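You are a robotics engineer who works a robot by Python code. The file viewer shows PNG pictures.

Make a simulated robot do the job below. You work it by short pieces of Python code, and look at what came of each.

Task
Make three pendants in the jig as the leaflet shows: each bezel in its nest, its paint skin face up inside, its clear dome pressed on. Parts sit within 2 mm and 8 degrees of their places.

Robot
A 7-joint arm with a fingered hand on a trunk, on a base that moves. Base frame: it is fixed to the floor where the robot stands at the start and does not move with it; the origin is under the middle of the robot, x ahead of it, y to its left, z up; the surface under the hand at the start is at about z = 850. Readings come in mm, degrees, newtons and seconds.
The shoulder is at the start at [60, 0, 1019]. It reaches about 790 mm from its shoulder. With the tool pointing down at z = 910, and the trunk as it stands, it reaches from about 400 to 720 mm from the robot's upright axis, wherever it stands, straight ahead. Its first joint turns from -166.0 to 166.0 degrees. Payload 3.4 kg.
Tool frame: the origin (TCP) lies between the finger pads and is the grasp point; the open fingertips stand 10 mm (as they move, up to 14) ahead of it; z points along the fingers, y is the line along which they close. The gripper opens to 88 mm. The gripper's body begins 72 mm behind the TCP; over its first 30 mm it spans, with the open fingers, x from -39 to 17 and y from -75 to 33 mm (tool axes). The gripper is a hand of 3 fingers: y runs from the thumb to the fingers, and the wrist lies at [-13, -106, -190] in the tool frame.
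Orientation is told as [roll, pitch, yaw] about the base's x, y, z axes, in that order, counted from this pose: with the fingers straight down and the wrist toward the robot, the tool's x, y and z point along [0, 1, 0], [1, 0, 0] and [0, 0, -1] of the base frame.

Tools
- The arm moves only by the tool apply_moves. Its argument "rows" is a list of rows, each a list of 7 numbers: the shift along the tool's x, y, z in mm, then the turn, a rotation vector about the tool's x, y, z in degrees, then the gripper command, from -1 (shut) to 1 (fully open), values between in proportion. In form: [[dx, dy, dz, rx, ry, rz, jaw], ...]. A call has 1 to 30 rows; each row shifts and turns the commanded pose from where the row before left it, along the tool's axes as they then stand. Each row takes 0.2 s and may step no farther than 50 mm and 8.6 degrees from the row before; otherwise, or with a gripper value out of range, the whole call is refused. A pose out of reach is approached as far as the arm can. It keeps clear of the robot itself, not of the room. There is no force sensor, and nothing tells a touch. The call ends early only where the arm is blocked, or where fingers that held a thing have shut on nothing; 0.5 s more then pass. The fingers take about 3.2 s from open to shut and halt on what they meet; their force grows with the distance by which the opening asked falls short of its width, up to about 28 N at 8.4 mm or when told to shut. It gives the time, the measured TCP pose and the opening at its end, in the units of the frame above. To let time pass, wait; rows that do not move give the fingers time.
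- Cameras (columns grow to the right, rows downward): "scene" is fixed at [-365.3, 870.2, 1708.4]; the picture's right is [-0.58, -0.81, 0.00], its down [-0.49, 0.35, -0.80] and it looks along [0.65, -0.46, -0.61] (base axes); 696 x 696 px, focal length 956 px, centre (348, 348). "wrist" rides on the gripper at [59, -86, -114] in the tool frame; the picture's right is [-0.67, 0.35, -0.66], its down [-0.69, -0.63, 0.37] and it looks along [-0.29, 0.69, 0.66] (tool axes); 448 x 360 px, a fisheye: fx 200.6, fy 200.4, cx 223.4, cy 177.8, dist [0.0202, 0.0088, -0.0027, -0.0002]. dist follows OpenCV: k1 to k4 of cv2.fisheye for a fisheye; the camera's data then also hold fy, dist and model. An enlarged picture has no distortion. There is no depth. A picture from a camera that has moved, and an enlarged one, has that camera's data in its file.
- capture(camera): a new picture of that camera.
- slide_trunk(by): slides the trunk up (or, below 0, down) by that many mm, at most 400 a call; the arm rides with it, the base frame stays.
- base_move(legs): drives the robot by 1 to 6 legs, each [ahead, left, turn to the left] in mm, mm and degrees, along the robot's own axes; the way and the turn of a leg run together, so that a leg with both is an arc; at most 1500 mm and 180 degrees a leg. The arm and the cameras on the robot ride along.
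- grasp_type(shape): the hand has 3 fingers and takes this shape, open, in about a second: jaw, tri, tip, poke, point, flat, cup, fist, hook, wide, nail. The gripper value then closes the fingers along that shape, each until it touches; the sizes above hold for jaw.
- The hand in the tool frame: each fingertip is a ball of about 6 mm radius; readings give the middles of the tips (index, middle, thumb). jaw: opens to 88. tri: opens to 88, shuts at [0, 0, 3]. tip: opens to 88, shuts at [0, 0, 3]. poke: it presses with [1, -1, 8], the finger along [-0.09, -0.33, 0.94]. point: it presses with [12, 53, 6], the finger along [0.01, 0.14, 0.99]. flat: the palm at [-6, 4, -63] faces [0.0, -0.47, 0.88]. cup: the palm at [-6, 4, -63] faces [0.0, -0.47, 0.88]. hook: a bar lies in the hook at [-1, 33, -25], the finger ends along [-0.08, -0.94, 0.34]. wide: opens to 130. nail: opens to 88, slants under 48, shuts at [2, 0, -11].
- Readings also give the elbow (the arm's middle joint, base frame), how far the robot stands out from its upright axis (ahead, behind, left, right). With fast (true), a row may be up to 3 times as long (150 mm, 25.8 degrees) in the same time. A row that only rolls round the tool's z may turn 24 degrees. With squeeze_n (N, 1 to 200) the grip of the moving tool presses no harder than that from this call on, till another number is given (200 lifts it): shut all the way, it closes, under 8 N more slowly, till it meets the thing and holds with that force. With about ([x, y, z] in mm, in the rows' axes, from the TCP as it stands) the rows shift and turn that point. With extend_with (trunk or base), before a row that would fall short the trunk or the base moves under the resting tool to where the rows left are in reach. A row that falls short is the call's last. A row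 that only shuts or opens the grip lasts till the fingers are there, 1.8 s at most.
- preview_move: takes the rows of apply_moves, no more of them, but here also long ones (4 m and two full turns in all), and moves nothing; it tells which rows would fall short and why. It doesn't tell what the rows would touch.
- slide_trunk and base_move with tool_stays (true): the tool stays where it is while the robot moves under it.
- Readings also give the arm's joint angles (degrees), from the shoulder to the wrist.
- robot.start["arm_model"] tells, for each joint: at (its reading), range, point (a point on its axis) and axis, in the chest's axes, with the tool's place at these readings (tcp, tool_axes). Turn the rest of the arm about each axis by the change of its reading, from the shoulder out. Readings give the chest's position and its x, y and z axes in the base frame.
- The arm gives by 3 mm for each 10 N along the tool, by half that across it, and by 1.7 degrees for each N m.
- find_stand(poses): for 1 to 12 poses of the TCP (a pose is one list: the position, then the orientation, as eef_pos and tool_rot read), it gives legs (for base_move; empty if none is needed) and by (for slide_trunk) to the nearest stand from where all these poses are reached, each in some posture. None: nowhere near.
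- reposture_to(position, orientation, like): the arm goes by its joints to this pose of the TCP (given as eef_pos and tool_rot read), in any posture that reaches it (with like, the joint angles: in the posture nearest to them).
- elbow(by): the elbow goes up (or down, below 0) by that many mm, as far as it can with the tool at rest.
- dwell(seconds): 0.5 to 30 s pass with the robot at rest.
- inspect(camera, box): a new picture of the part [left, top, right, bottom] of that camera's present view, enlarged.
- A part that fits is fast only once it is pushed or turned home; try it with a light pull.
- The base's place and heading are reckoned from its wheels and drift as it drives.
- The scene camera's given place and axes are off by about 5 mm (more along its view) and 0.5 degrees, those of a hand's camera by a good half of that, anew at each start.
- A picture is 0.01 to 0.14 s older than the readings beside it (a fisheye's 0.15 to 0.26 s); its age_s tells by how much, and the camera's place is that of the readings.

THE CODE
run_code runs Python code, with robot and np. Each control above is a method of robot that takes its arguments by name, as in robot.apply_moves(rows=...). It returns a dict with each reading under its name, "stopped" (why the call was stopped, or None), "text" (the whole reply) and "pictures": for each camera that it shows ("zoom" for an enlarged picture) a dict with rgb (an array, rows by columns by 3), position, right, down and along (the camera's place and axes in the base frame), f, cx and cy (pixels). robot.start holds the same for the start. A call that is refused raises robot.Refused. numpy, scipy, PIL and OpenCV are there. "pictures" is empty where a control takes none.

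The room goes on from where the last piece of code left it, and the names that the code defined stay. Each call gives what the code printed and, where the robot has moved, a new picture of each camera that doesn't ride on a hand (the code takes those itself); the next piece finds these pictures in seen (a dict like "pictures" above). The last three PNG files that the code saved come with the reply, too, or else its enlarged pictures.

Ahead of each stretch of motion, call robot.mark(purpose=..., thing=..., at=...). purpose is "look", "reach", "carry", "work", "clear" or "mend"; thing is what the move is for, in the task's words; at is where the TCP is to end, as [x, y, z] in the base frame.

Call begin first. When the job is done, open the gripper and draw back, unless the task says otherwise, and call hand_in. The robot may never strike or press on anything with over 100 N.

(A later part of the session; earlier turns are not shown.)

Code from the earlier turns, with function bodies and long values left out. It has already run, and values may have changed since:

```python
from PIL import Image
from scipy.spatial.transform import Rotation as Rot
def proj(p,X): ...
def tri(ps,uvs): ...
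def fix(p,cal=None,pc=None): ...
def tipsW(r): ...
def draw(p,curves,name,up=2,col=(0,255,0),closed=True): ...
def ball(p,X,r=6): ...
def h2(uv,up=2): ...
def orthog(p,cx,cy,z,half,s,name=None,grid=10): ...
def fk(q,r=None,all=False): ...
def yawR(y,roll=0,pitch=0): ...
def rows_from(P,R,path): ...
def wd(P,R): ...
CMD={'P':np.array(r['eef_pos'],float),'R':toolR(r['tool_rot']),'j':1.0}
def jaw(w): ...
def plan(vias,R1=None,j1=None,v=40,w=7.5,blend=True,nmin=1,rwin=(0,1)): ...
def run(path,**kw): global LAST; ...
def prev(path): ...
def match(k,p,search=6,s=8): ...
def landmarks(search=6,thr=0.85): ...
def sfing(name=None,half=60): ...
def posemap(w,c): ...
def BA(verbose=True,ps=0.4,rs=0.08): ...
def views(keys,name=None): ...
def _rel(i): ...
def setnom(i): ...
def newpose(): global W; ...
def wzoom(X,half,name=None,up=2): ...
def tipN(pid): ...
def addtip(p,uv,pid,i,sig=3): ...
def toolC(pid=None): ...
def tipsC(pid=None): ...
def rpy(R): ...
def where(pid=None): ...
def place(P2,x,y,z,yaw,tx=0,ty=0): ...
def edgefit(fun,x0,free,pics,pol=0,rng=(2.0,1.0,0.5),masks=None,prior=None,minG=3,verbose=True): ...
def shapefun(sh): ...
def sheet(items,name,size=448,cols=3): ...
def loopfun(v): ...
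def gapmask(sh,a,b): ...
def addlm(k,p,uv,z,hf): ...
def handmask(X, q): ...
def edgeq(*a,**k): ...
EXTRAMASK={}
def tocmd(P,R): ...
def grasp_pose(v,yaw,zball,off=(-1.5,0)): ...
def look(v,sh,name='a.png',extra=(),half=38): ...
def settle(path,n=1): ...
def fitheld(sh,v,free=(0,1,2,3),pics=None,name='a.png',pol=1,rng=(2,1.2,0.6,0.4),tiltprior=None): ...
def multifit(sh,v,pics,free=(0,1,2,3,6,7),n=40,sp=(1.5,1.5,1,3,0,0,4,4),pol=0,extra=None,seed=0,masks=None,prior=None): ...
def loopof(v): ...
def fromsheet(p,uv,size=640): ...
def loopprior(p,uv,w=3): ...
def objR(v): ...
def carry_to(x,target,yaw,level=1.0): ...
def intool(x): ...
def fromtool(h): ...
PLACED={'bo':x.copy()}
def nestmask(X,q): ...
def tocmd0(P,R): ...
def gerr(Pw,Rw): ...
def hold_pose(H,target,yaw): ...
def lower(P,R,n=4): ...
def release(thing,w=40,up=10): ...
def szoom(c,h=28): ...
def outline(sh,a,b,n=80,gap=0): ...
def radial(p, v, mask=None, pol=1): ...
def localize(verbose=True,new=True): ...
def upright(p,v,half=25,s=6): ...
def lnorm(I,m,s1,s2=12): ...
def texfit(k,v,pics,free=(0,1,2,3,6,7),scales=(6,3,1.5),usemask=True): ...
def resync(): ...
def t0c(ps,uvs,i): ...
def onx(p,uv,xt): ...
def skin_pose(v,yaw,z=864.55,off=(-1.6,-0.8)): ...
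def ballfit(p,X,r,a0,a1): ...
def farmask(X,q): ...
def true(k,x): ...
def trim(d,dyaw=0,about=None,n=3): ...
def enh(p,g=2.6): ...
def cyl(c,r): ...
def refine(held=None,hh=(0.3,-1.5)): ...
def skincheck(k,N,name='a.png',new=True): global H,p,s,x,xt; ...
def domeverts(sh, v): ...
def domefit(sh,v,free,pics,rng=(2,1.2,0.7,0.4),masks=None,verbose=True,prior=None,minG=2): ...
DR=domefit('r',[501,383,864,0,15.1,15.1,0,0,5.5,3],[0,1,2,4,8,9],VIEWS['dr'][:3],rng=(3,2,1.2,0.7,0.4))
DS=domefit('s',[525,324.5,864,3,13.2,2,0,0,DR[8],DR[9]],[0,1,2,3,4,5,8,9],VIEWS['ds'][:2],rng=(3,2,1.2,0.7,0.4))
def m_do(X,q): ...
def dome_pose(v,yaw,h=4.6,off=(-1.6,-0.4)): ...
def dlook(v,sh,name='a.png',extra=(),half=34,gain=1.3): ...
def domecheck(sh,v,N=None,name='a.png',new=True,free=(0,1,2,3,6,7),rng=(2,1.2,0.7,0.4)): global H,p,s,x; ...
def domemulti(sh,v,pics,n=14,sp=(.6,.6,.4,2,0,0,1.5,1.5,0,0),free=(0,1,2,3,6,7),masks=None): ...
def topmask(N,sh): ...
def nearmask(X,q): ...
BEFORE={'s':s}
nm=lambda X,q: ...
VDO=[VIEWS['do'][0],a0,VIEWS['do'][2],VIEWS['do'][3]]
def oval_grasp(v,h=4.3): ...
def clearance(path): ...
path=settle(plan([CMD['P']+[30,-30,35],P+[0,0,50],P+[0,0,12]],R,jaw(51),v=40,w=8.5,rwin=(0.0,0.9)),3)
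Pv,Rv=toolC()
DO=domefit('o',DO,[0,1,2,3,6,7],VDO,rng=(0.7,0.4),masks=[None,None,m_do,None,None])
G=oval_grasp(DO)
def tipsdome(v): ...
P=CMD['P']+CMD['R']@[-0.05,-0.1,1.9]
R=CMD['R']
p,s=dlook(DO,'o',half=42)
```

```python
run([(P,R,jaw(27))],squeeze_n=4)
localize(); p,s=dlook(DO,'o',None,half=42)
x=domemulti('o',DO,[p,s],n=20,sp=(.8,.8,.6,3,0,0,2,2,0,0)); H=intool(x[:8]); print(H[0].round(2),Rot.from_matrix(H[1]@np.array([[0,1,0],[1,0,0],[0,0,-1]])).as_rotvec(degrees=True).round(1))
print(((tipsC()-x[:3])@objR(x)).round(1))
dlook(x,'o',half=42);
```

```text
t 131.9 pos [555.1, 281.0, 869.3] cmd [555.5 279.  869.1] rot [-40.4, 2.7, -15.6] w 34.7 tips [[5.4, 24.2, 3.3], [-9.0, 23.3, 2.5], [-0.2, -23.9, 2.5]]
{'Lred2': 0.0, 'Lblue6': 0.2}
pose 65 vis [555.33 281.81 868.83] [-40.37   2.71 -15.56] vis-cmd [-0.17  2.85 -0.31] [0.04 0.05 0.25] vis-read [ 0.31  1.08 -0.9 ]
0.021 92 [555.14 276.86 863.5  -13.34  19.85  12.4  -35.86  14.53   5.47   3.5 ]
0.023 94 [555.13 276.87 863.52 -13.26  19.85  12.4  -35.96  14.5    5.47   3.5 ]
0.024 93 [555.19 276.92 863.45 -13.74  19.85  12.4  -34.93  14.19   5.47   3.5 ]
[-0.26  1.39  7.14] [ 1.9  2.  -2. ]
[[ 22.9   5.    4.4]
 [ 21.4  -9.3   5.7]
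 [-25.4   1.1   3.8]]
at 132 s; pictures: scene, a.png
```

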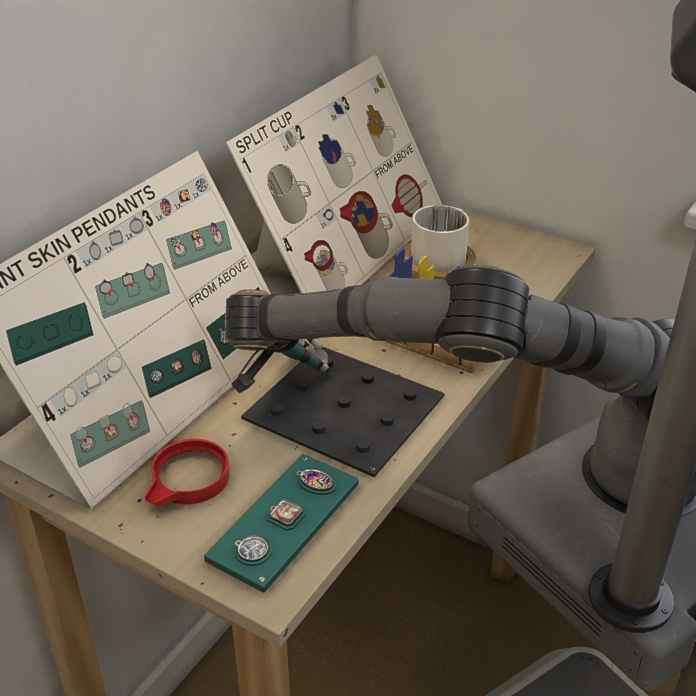

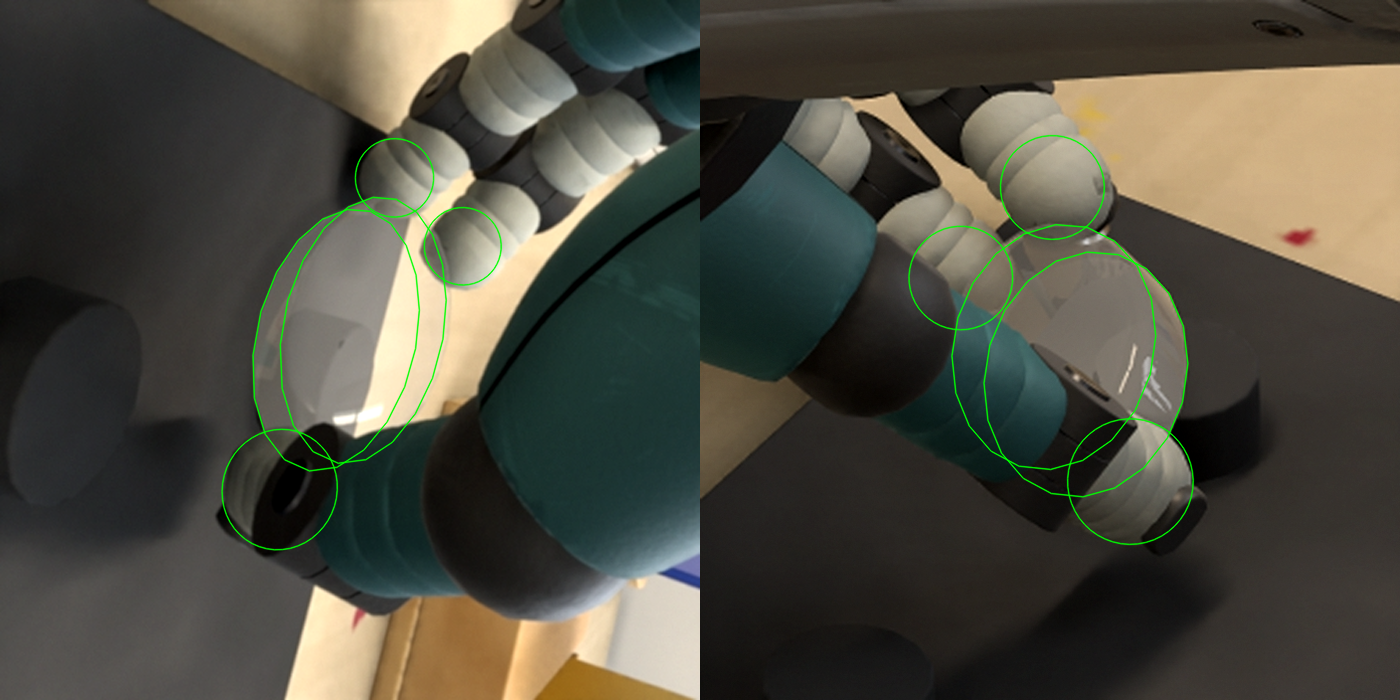

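```python
robot.mark(purpose='carry',thing='oval clear dome',at=[353,416,874])
x0=x.copy(); x0[6:8]=0.5*(x[6:8]+DO[6:8]); H=intool(x0[:8])
Pw,Rw=hold_pose(H,[551,269,868.5],-8)
P,R=tocmd(Pw,Rw)
path=plan([CMD['P']+[0,0,7],P],R,None,v=8,w=8,rwin=(0.1,1)); clearance(path)
run(settle(path,3))
localize(); v=np.r_[fromtool(H),DO[8:]]; print(v.round(2)); p,s=dlook(v,'o',None,half=42)
x=domemulti('o',v,[p,s],n=20,sp=(.8,.8,.6,3,0,0,2,2,0,0)); H=intool(x[:8]); print(H[0].round(2),Rot.from_matrix(H[1]@np.array([[0,1,0],[1,0,0],[0,0,-1]])).as_rotvec(degrees=True).round(1))
print(((tipsC()-x[:3])@objR(x)).round(1))
dlook(x,'o',half=42);
```

```text
lowest [861. 863. 866. 870. 871. 873. 874. 875. 875.] leaflet 35.0
t 134.4 pos [549.6, 269.1, 876.4] cmd [549.6 266.6 875.9] rot [0.9, -1.7, -10.2] w 35.6 tips [[5.4, 24.2, 3.3], [-9.4, 22.5, 2.7], [-0.3, -23.7, 1.9]]
{'Lred': 0.1, 'Lred2': 0.1, 'Lblue6': 0.2}
pose 66 vis [549.99 269.49 874.96] [  0.93  -1.72 -10.13] vis-cmd [ 0.38  2.91 -0.95] [ 0.11  0.03 -0.03] vis-read [ 0.47  0.82 -0.63]
[551.55 269.06 867.87  -8.28  19.85  12.4    0.07  -0.02   5.47   3.5 ]
0.026 107 [550.74 269.21 868.37  -7.8   19.85  12.4    2.29   0.92   5.47   3.5 ]
0.028 107 [550.74 269.22 868.38  -7.86  19.85  12.4    2.33   0.91   5.47   3.5 ]
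0.029 107 [550.73 269.23 868.41  -7.86  19.85  12.4    2.16   0.98   5.47   3.5 ]
[-0.25  0.59  6.61] [ 3.   1.2 -2.3]
[[ 23.6   4.8   4.4]
 [ 21.3  -9.9   5.2]
 [-24.5   1.    3.4]]
at 134 s; pictures: scene, a.png
```

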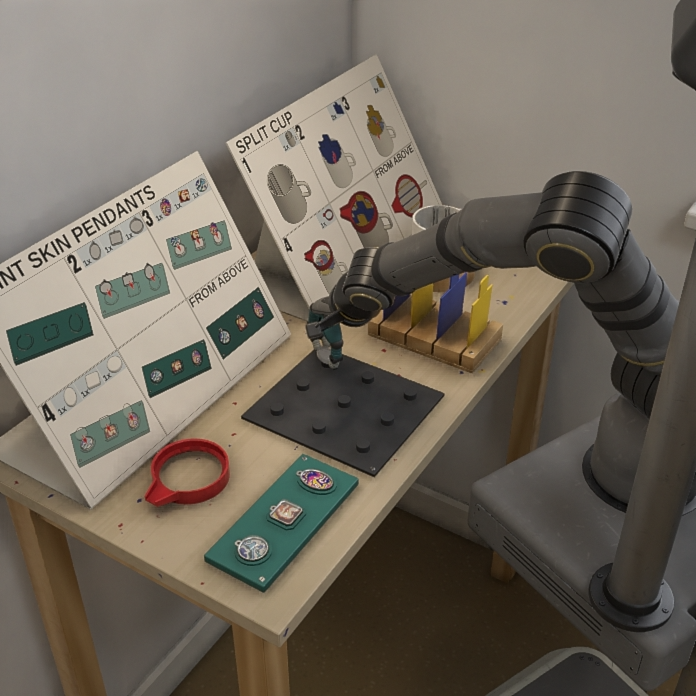

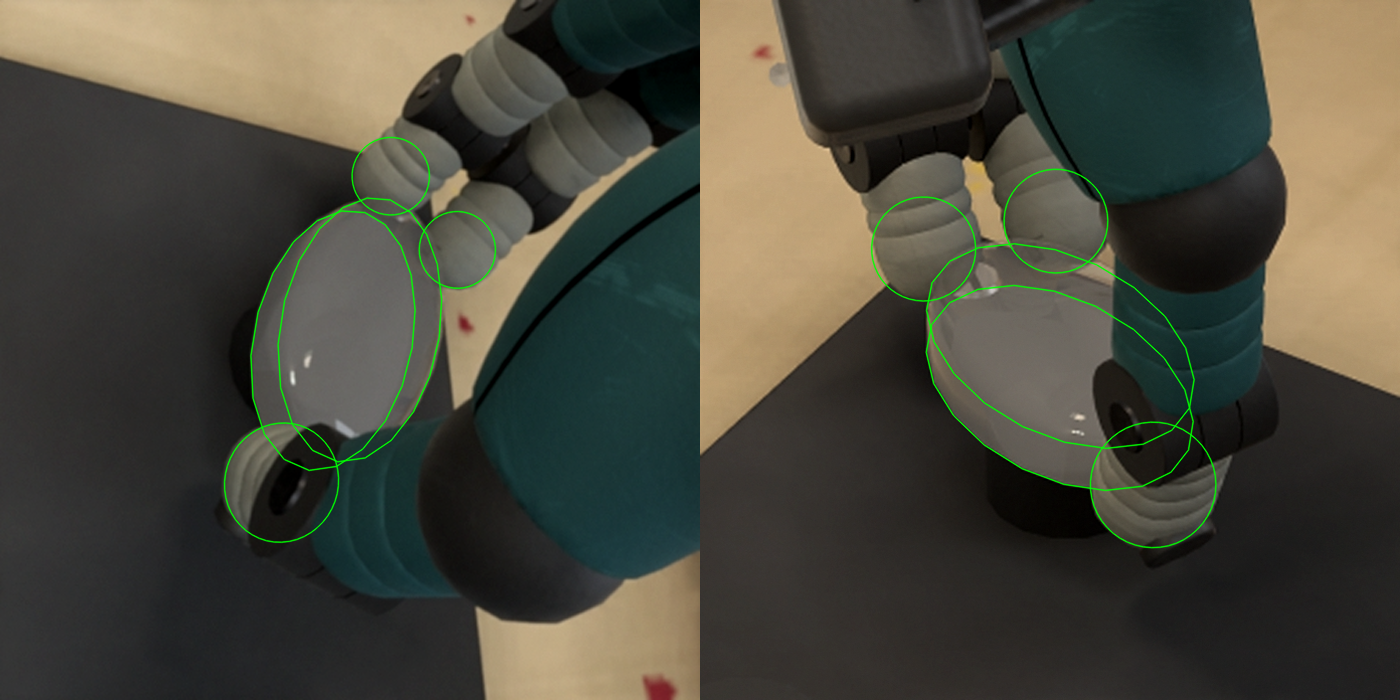

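```python
N=PLACED['bo']; OFF=np.array([-0.8,3.0,-0.6])
x0=x.copy(); x0[6:8]*=0.7
P,R=tocmd0(*hold_pose(intool(x0[:8]),[N[0],N[1],874],N[3]))
path=settle(plan([CMD['P']+[0,0,18],P+[0,0,13],P],R,None,v=34,rwin=(0.1,0.9)),3); prev(path[::2]); run(path)
domecheck('o',None,N,rng=(1,0.6,0.4))
```

```text
every row is in reach
fingertips at the last pose, as now bent (base frame): [[375.0, 427.0, 880.0], [377.0, 414.0, 880.0], [331.0, 406.0, 879.0]]
t 137.8 pos [352.8, 415.5, 881.9] cmd [353.8 413.2 881.2] rot [-0.4, -2.7, 19.6] w 35.6 tips [[5.4, 24.2, 3.3], [-9.4, 22.5, 2.7], [-0.3, -23.7, 1.9]]
refine {'no': 37, 'ns': 55, 'nr': 52, 'Smat2': 78, 'Sjig2': 80, 'bo': 31, 'bs': 51, 'br': 52} 0.28
pose 67 vis [352.87 415.46 880.46] [-0.4  -2.87 19.68] vis-cmd [-0.91  2.28 -0.71] [ 0.11 -0.22 -0.16] vis-read [ 0.25  0.38 -1.03]
o [353.75 415.45 873.74  22.78  19.85  12.4    0.82  -0.07   5.47   3.5 ] med 0.073 [55, 74]
in tool [-0.26  0.49  6.75]
err [-0.17 -0.74] 0.41
at 138 s; pictures: scene, a.png
```

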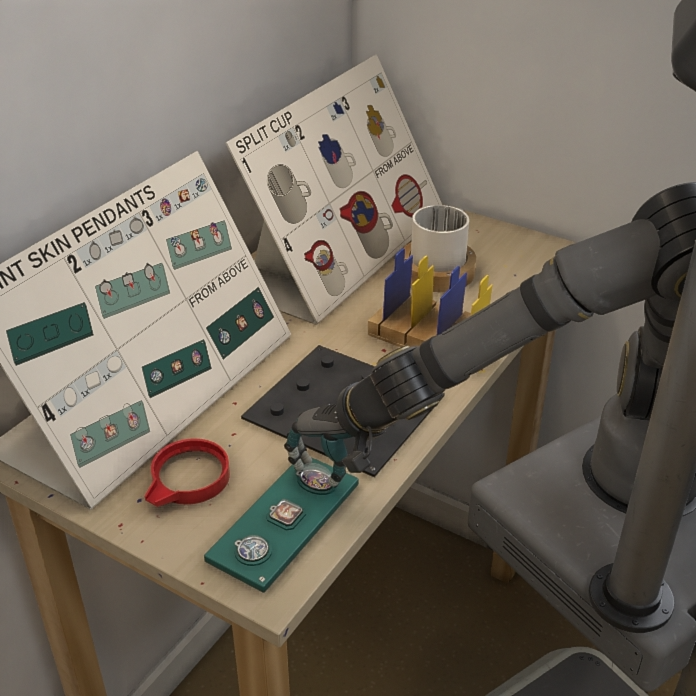

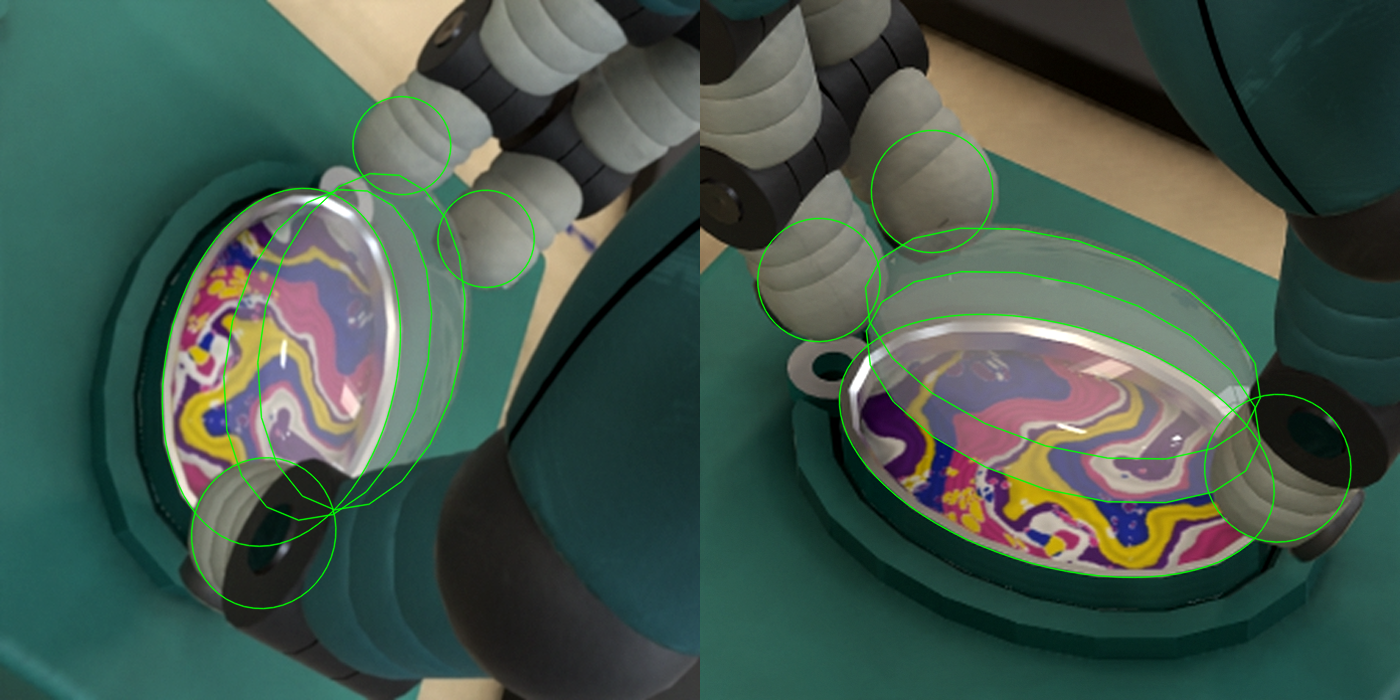

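```python
P=CMD['P']+[0.15,0.7,-5.6]
run(settle(lower(P,CMD['R'],4),1))
domecheck('o',None,N,rng=(1,0.6,0.4))
```

```text
t 139.3 pos [353.2, 416.3, 875.9] cmd [353.9 413.9 875.6] rot [-0.4, -2.7, 19.6] w 35.6 tips [[5.4, 24.2, 3.3], [-9.4, 22.5, 2.7], [-0.3, -23.7, 1.9]]
refine {'no': 26, 'ns': 56, 'nr': 52, 'Smat2': 78, 'Sjig1': 34, 'Sjig2': 80, 'bo': 26, 'bs': 50, 'br': 52} 0.35
pose 68 vis [351.33 416.78 874.68] [-0.35 -2.81 19.69] vis-cmd [-2.59  2.9  -0.89] [ 0.14 -0.15 -0.15] vis-read [-0.43  1.05 -0.8 ]
o [352.21 416.78 868.21  22.14  19.85  12.4    0.67   0.36   5.47   3.5 ] med 0.044 [63, 76]
in tool [-0.25  0.51  6.51]
err [-1.71  0.59] -0.23
at 139 s; pictures: scene, a.png
```

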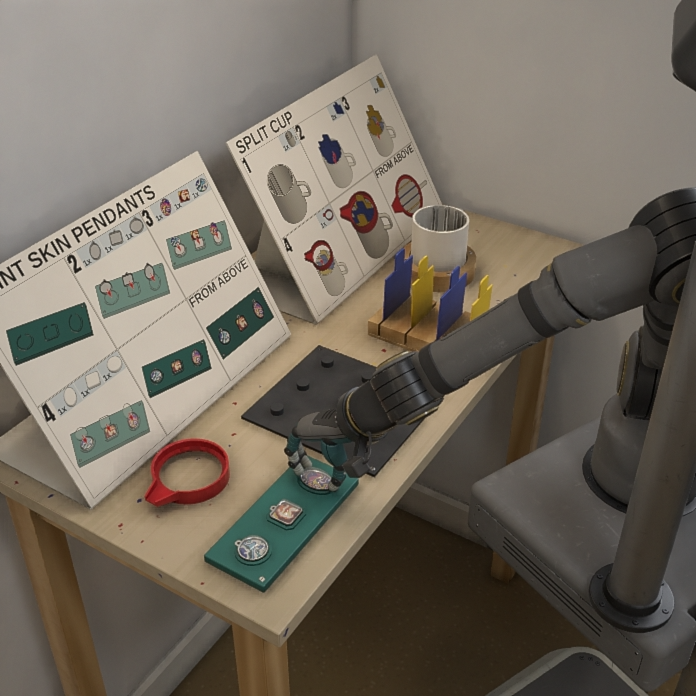

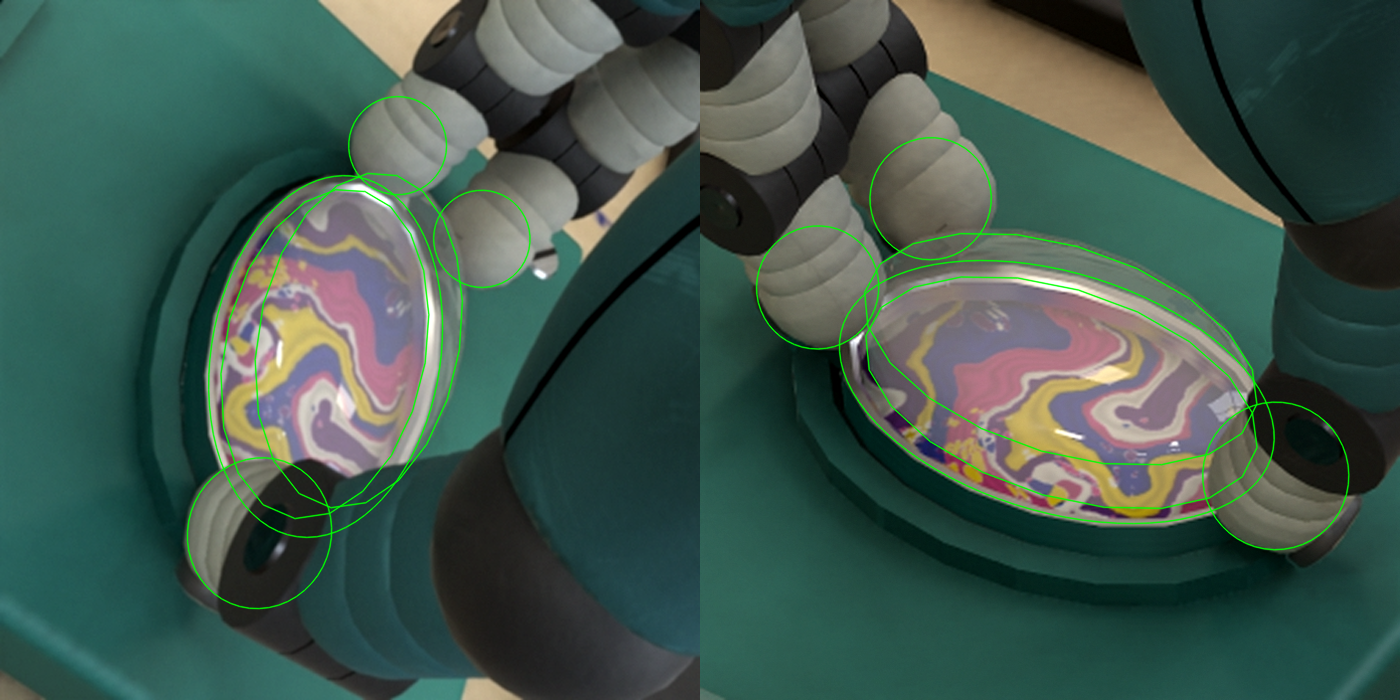

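```python
trim(np.array([1.45,-0.5,-0.2]),n=4)
domecheck('o',None,N,rng=(1,0.6,0.4))
```

```text
t 140.2 pos [353.2, 413.9, 875.3] cmd [355.4 413.4 875.4] rot [-0.4, -2.7, 19.6] w 35.6 tips [[5.4, 24.2, 3.3], [-9.4, 22.5, 2.7], [-0.3, -23.7, 1.9]]
refine {'no': 29, 'ns': 55, 'nr': 52, 'Smat2': 78, 'Sjig1': 31, 'Sjig2': 80, 'bo': 29, 'bs': 51, 'br': 52} 0.31
pose 69 vis [352.7  415.74 874.04] [-0.38 -2.77 19.69] vis-cmd [-2.67  2.37 -1.32] [ 0.09 -0.12 -0.15] vis-read [-0.07  1.29 -2.04]
o [353.63 415.84 867.54  21.9   19.85  12.4    0.57   0.48   5.47   3.5 ] med 0.048 [65, 77]
in tool [-0.18  0.59  6.54]
err [-0.29 -0.35] -0.47
at 140 s; pictures: scene, a.png
```

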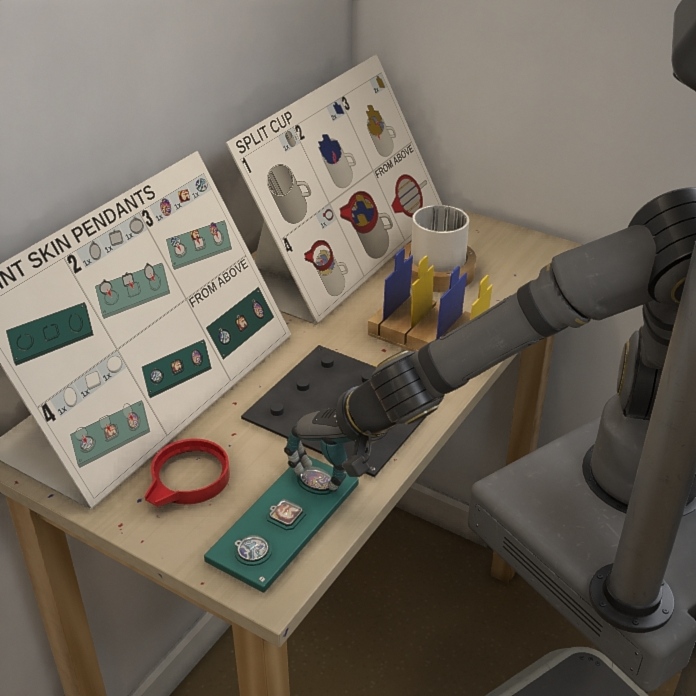

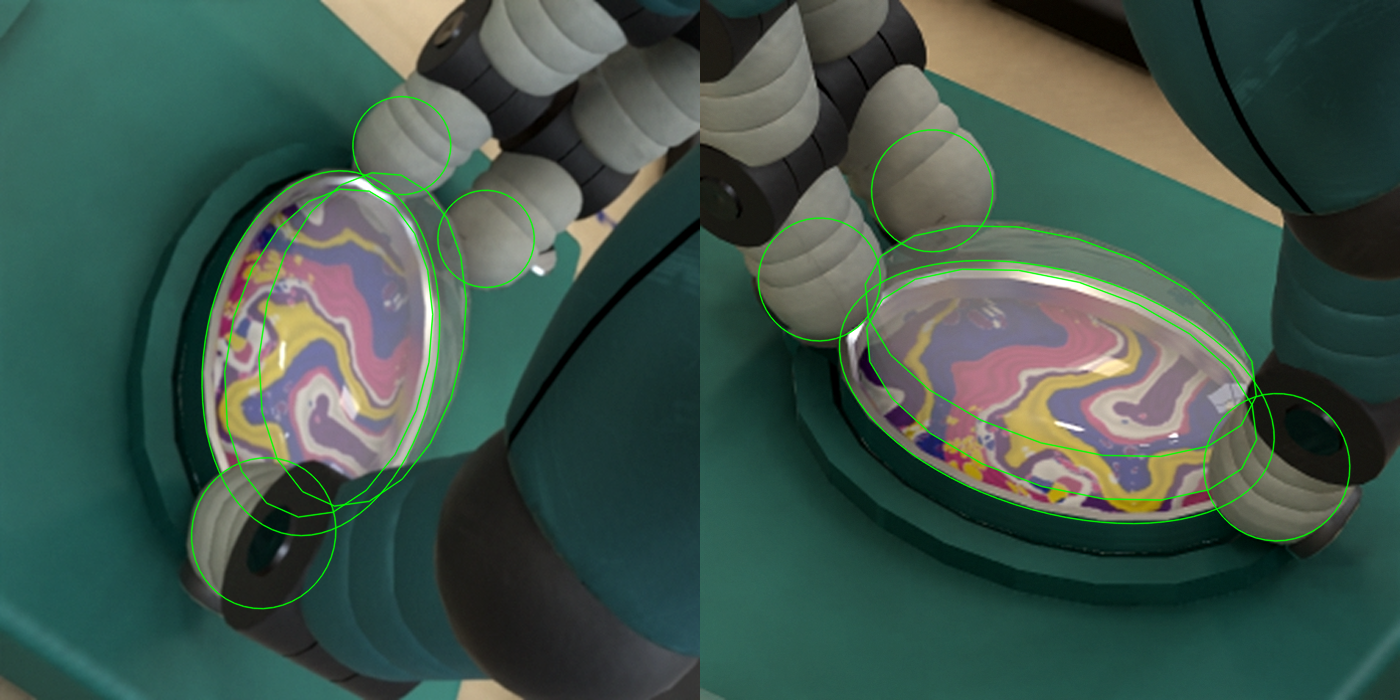

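```python
trim(np.array([0.15,0.2,-0.4]),n=2)
release('oval clear dome',50,up=22)
localize(); p=wzoom(N[:3],36); s=szoom(N,22); BEFORE['o']=s
sheet([(p,[]),(s,[])],'a.png',700,2)
DOMES={'s':DS,'r':DR,'o':DO}
def seat(k,pics,z0=865.5,free=(2,),rng=(1.5,0.8,0.5)):
    B=PLACED['b'+k]; D=DOMES[k]; v=np.r_[B[:2],z0,B[3],D[4:6],0,0,D[8:]]; tm=topmask(B,k)
    return domefit(k,v,free,pics,rng=rng,masks=[lambda X,q: tm(X,q)&handmask(X,q)]*len(pics),minG=1)
it=[]
for k in 'osr':
    y=seat(k,[BEFORE[k]],865.8); it.append((BEFORE[k],domeverts(k,y)[1:2]))
sheet(it,'b.png',560,3)
```

```text
t 140.8 pos [353.6, 414.4, 875.2] cmd [355.5 413.6 875. ] rot [-0.5, -2.6, 19.6] w 35.4 tips [[5.4, 24.2, 3.3], [-9.4, 22.5, 2.7], [0.4, -25.4, 1.8]]
t 142.8 pos [355.7, 415.3, 896.4] cmd [355.5 413.6 897. ] rot [-0.3, -2.7, 19.7] w 48.9 tips [[5.0, 30.6, 3.9], [-10.4, 30.7, 3.1], [0.0, -31.6, 1.8]]
{'Lred': 0.3, 'Lred3': 1.2, 'Lblue2': 1.6, 'Lred5': 0.7, 'Lred6': 0.8, 'Lblue4': 0.9, 'ns': 0.7, 'nr': 1.0, 'Smat2': 0.6, 'Sjig1': 0.7, 'Sjig2': 0.6, 'bs': 2.5, 'br': 1.4}
pose 70 vis [354.31 415.65 893.98] [-0.32 -2.75 19.76] vis-cmd [-1.21  2.07 -2.99] [ 0.14 -0.07 -0.07] vis-read [-1.05  0.33 -2.64]
o [353.92 416.19 865.52  22.37  19.85  12.4    0.     0.     5.47   3.5 ] med 0.054 [39]
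s [328.05 476.25 866.18  24.49  13.     1.99   0.     0.     5.97   2.23] med 0.166 [47]
r [302.54 536.32 865.82  25.5   14.82  14.82   0.     0.     5.96   2.55] med 0.114 [34]
at 143 s; pictures: scene, a.png, b.png
```

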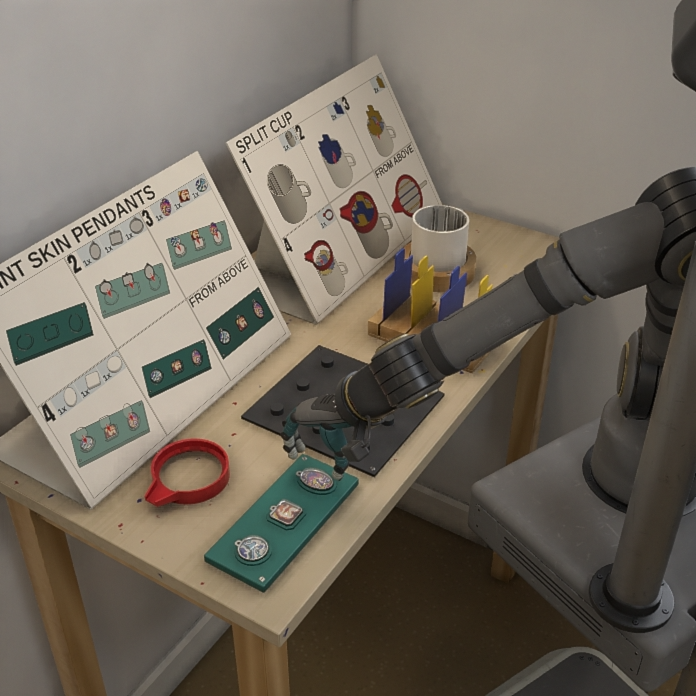

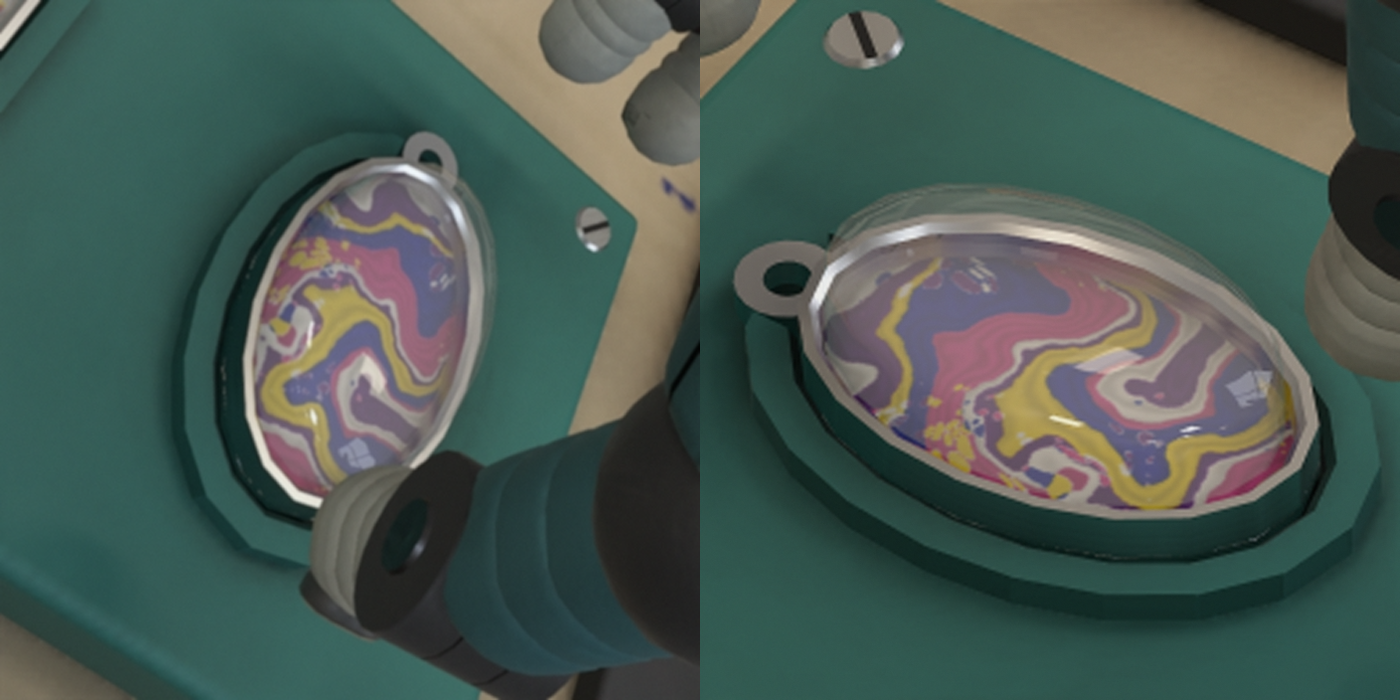

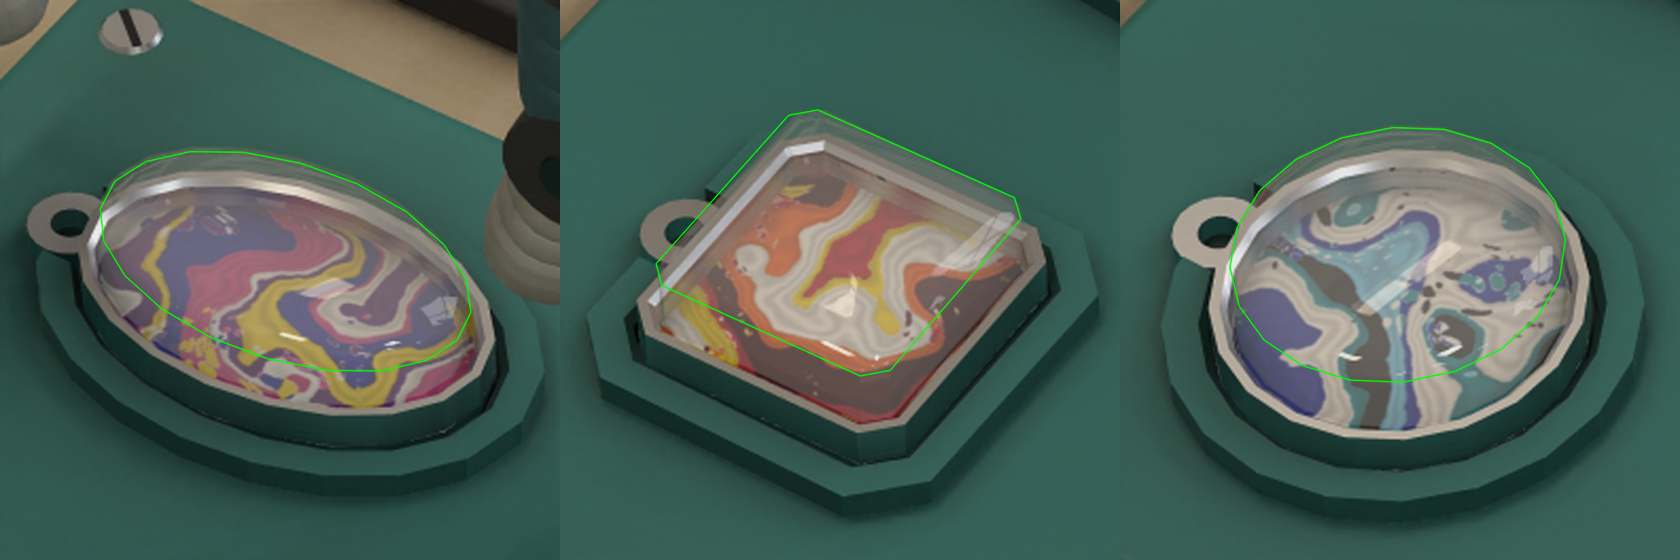

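```python
EXTRAMASK['bo']=nearmask
robot.mark(purpose='work',thing='oval clear dome',at=[354,416,879])
LAST=robot.grasp_type(shape='poke'); print(LAST['text']); CMD['j']=1.0
localize(); dlook(np.r_[N[:2],880,N[3],DO[4:6],0,0,DO[8:]],'o',half=60)
sfing('b.png',60);
```

```text
time: 144.4
eef_pos: [355.7, 415.3, 896.5]
tool_rot: [-0.3, -2.7, 19.6]
width: 0.0
shape: poke
fingertips: [[0.2, 5.8, 4.1], [-7.5, -3.0, -37.9], [10.4, 2.9, -31.7]]
joint angles: [-132.3, 18.5, -68.7, 126.5, -32.7, 22.5, 76.8]
elbow: [94.9, 163.1, 1261.9]
trunk travel left (down, up): [-492.0, 98.0]
robot x, y, heading: [75.4, 70.8, -0.1]
stands out: [319.0, 278.0, 381.0, 280.0]
chest position: [74.3, 74.1, 1018.7]
chest axes: [[1.0, -0.0011, 0.0008], [0.0011, 1.0, -0.0011], [-0.0008, 0.0011, 1.0]]
{'Lred': 0.7, 'Lred5': 0.9, 'Lred6': 1.0, 'Lblue4': 0.6, 'no': 1.0, 'ns': 0.7, 'nr': 0.8, 'Smat2': 0.6, 'Sjig2': 0.9, 'bo': 2.3, 'bs': 2.8, 'br': 1.3}
pose 71 vis [354.32 416.03 895.33] [-0.35 -2.71 19.71] vis-cmd [-1.2   2.45 -1.64] [ 0.1  -0.05 -0.12] vis-read [-1.03  0.76 -1.39]
at 144 s; pictures: scene, a.png, b.png
```

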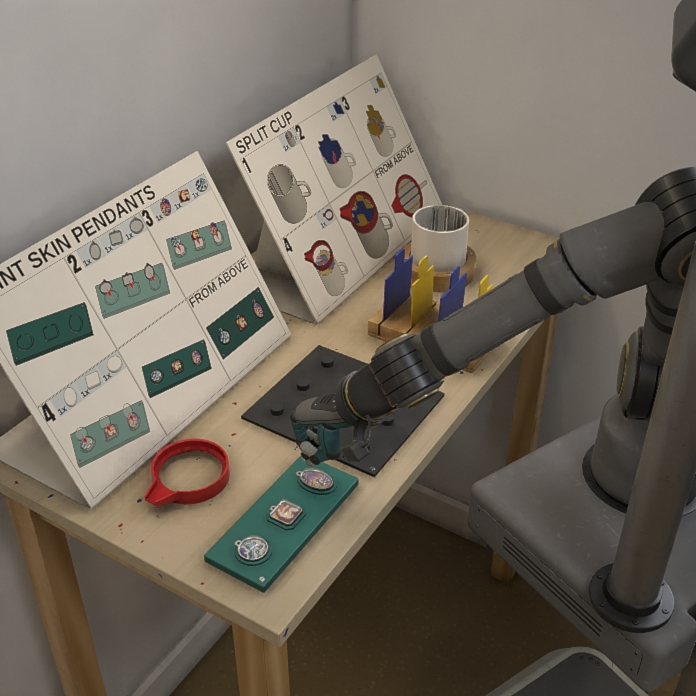

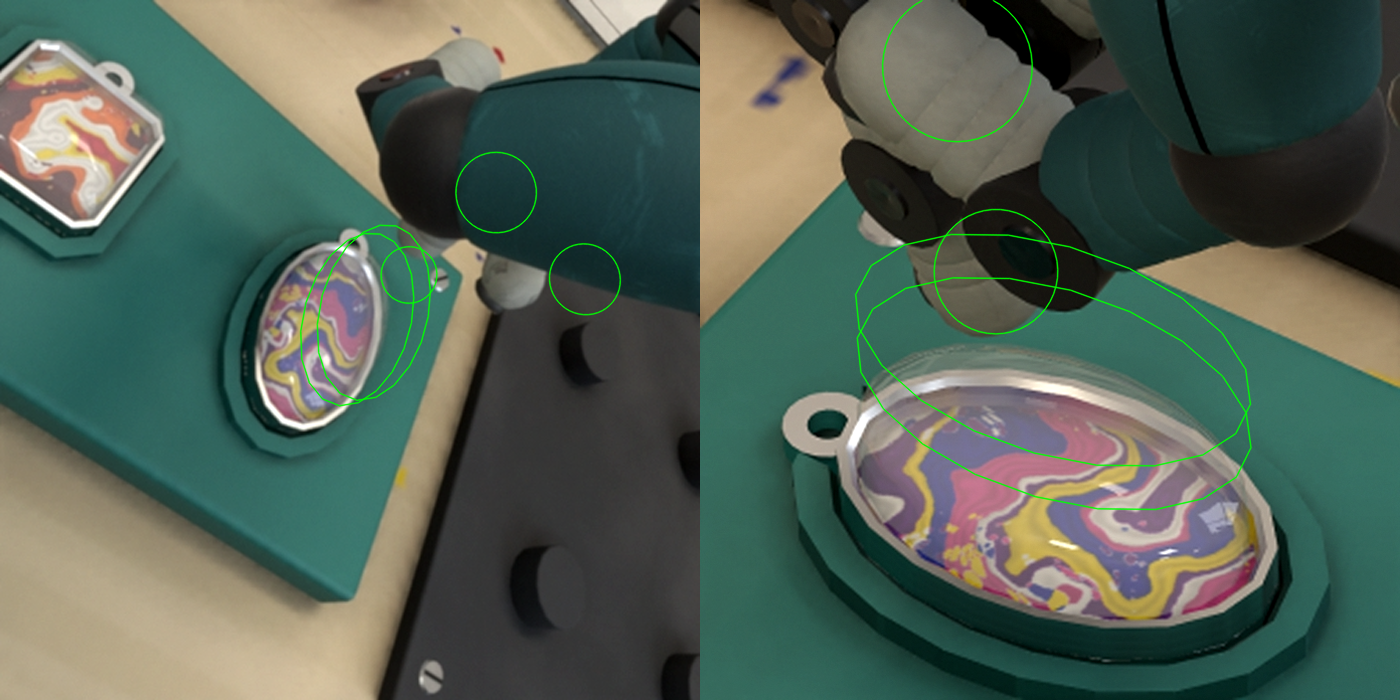

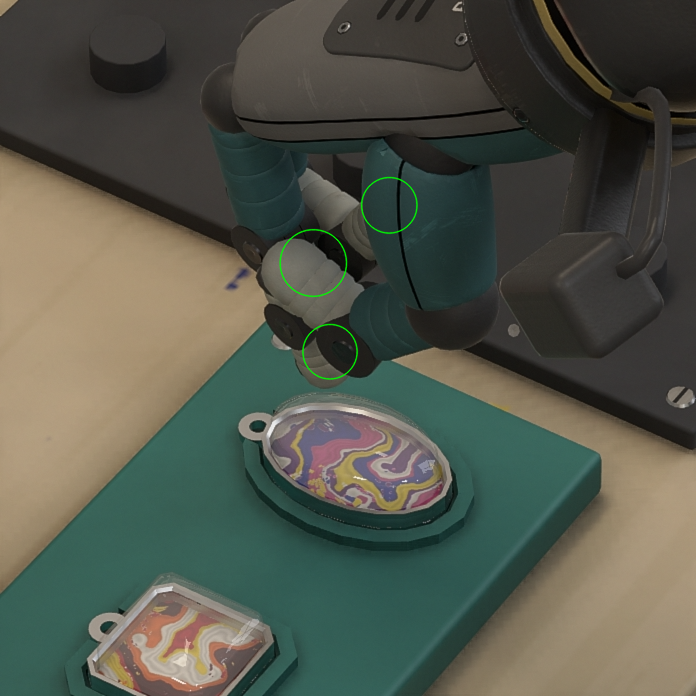

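```python
def press_pose(B,z,yaw,tip=(1,1.5,3)):
    R=yawR(yaw)@Rot.from_rotvec([-13,4,0],degrees=True).as_matrix(); return np.array([B[0],B[1],z+5.6])-R@np.array(tip,float),R
P,R=tocmd(*press_pose(N,879,25))
run(settle(plan([P],R,None,v=8,nmin=3),3))
localize(); print(tipsC().round(1)); v=np.r_[N[:2],865.6,N[3],DO[4:6],0,0,DO[8:]]; p,s=dlook(v,'o',half=40)
```

```text
t 146.4 pos [352.8, 412.0, 889.6] cmd [353.7 411.8 888.8] rot [4.1, -12.9, 24.8] w 0.0 tips [[3.4, -3.1, 1.0], [-7.9, -3.5, -38.4], [4.6, -3.0, -34.6]]
{'Lred': 0.5, 'Lred3': 0.3, 'Lblue2': 0.3, 'Lred5': 1.0, 'Lred6': 0.9, 'no': 0.6, 'ns': 0.6, 'nr': 1.3, 'Smat2': 0.5, 'Sjig2': 0.4, 'bo': 2.3, 'bs': 3.3, 'br': 1.0}
pose 72 vis [352.2  413.03 887.7 ] [  4.08 -12.83  24.73] vis-cmd [-1.49  1.27 -1.05] [0.05 0.1  0.08] vis-read [-0.47  0.59 -1.51]
[[348.2 415.  886.3]
 [345.9 398.5 923.7]
 [341.6 410.5 921. ]]
at 146 s; pictures: scene, a.png
```

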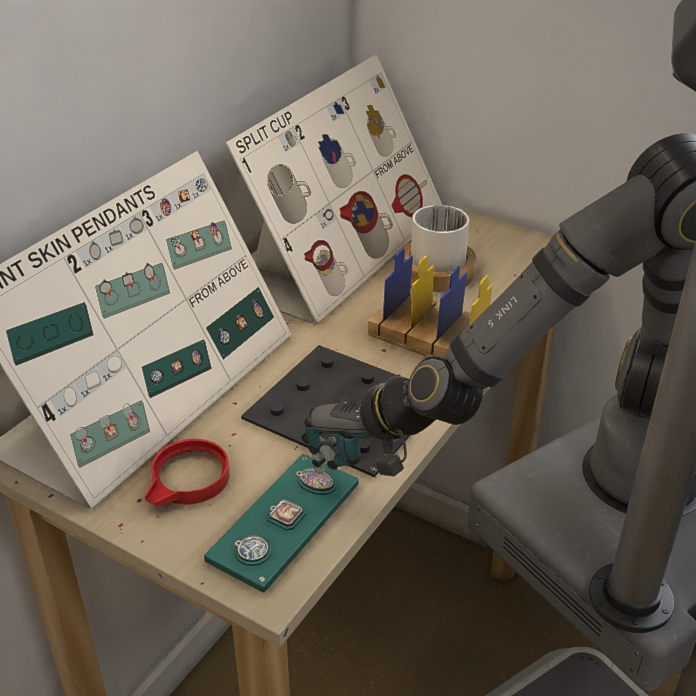

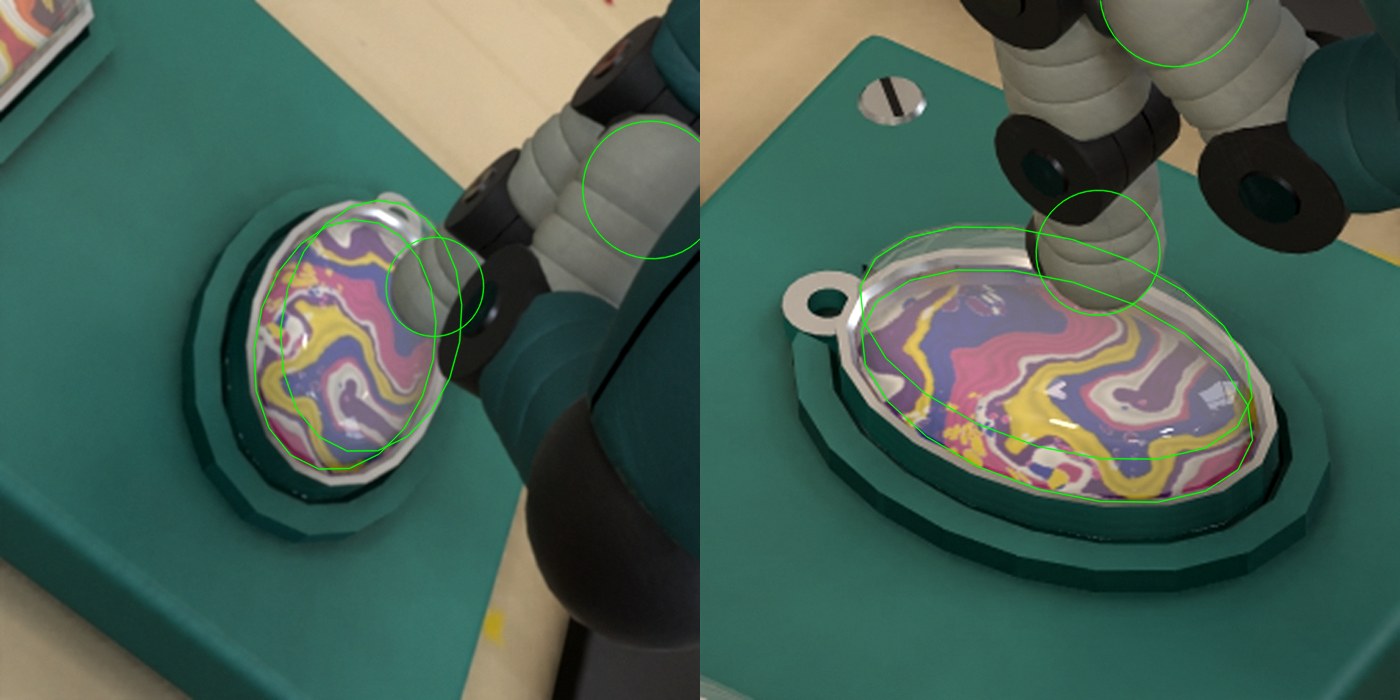

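```python
t=tipsC()[0]; Pa=CMD['P']+np.r_[N[:2]-t[:2],-2.5]; R=CMD['R']; ZOFF=CMD['P'][2]-t[2]
Pb=np.r_[Pa[:2],872+ZOFF]
run(plan([Pa],R,None,nmin=2)+[(Pa+(Pb-Pa)*u,R,1.0) for u in (0.15,0.35,0.55,0.75,0.9,1,1,1)])
def presslook(k,name='a.png'):
    global p,s
    localize(False); where(); print('tip',tipsC()[0].round(1),LAST['fingertips'][0]); B=PLACED['b'+k]; D=DOMES[k]
    p=wzoom(B[:3],34); s=szoom(B,22); v=np.r_[B[:2],863.7,B[3],D[4:6],0,0,D[8:]]
    sheet([(p,domeverts(k,v)[1:2]),(s,domeverts(k,v)[1:2]),(BEFORE[k],domeverts(k,v)[1:2])],name,600,3)
presslook('o')
```

```text
t 149.0 pos [358.3, 414.8, 881.7] cmd [359.5 413.  874.5] rot [4.4, -13.2, 24.7] w 0.0 tips [[1.8, -1.6, 2.3], [-7.9, -3.5, -38.4], [4.6, -3.0, -34.6]]
pose 73 vis [357.72 414.95 880.86] [  4.51 -13.28  24.75] vis-cmd [-1.73  1.98  6.38] [ 0.62 -0.13  0.2 ] vis-read [-0.04  0.35 -1.6 ]
tip [355.9 416.3 878.4] [1.8, -1.6, 2.3]
at 149 s; pictures: scene, a.png
```

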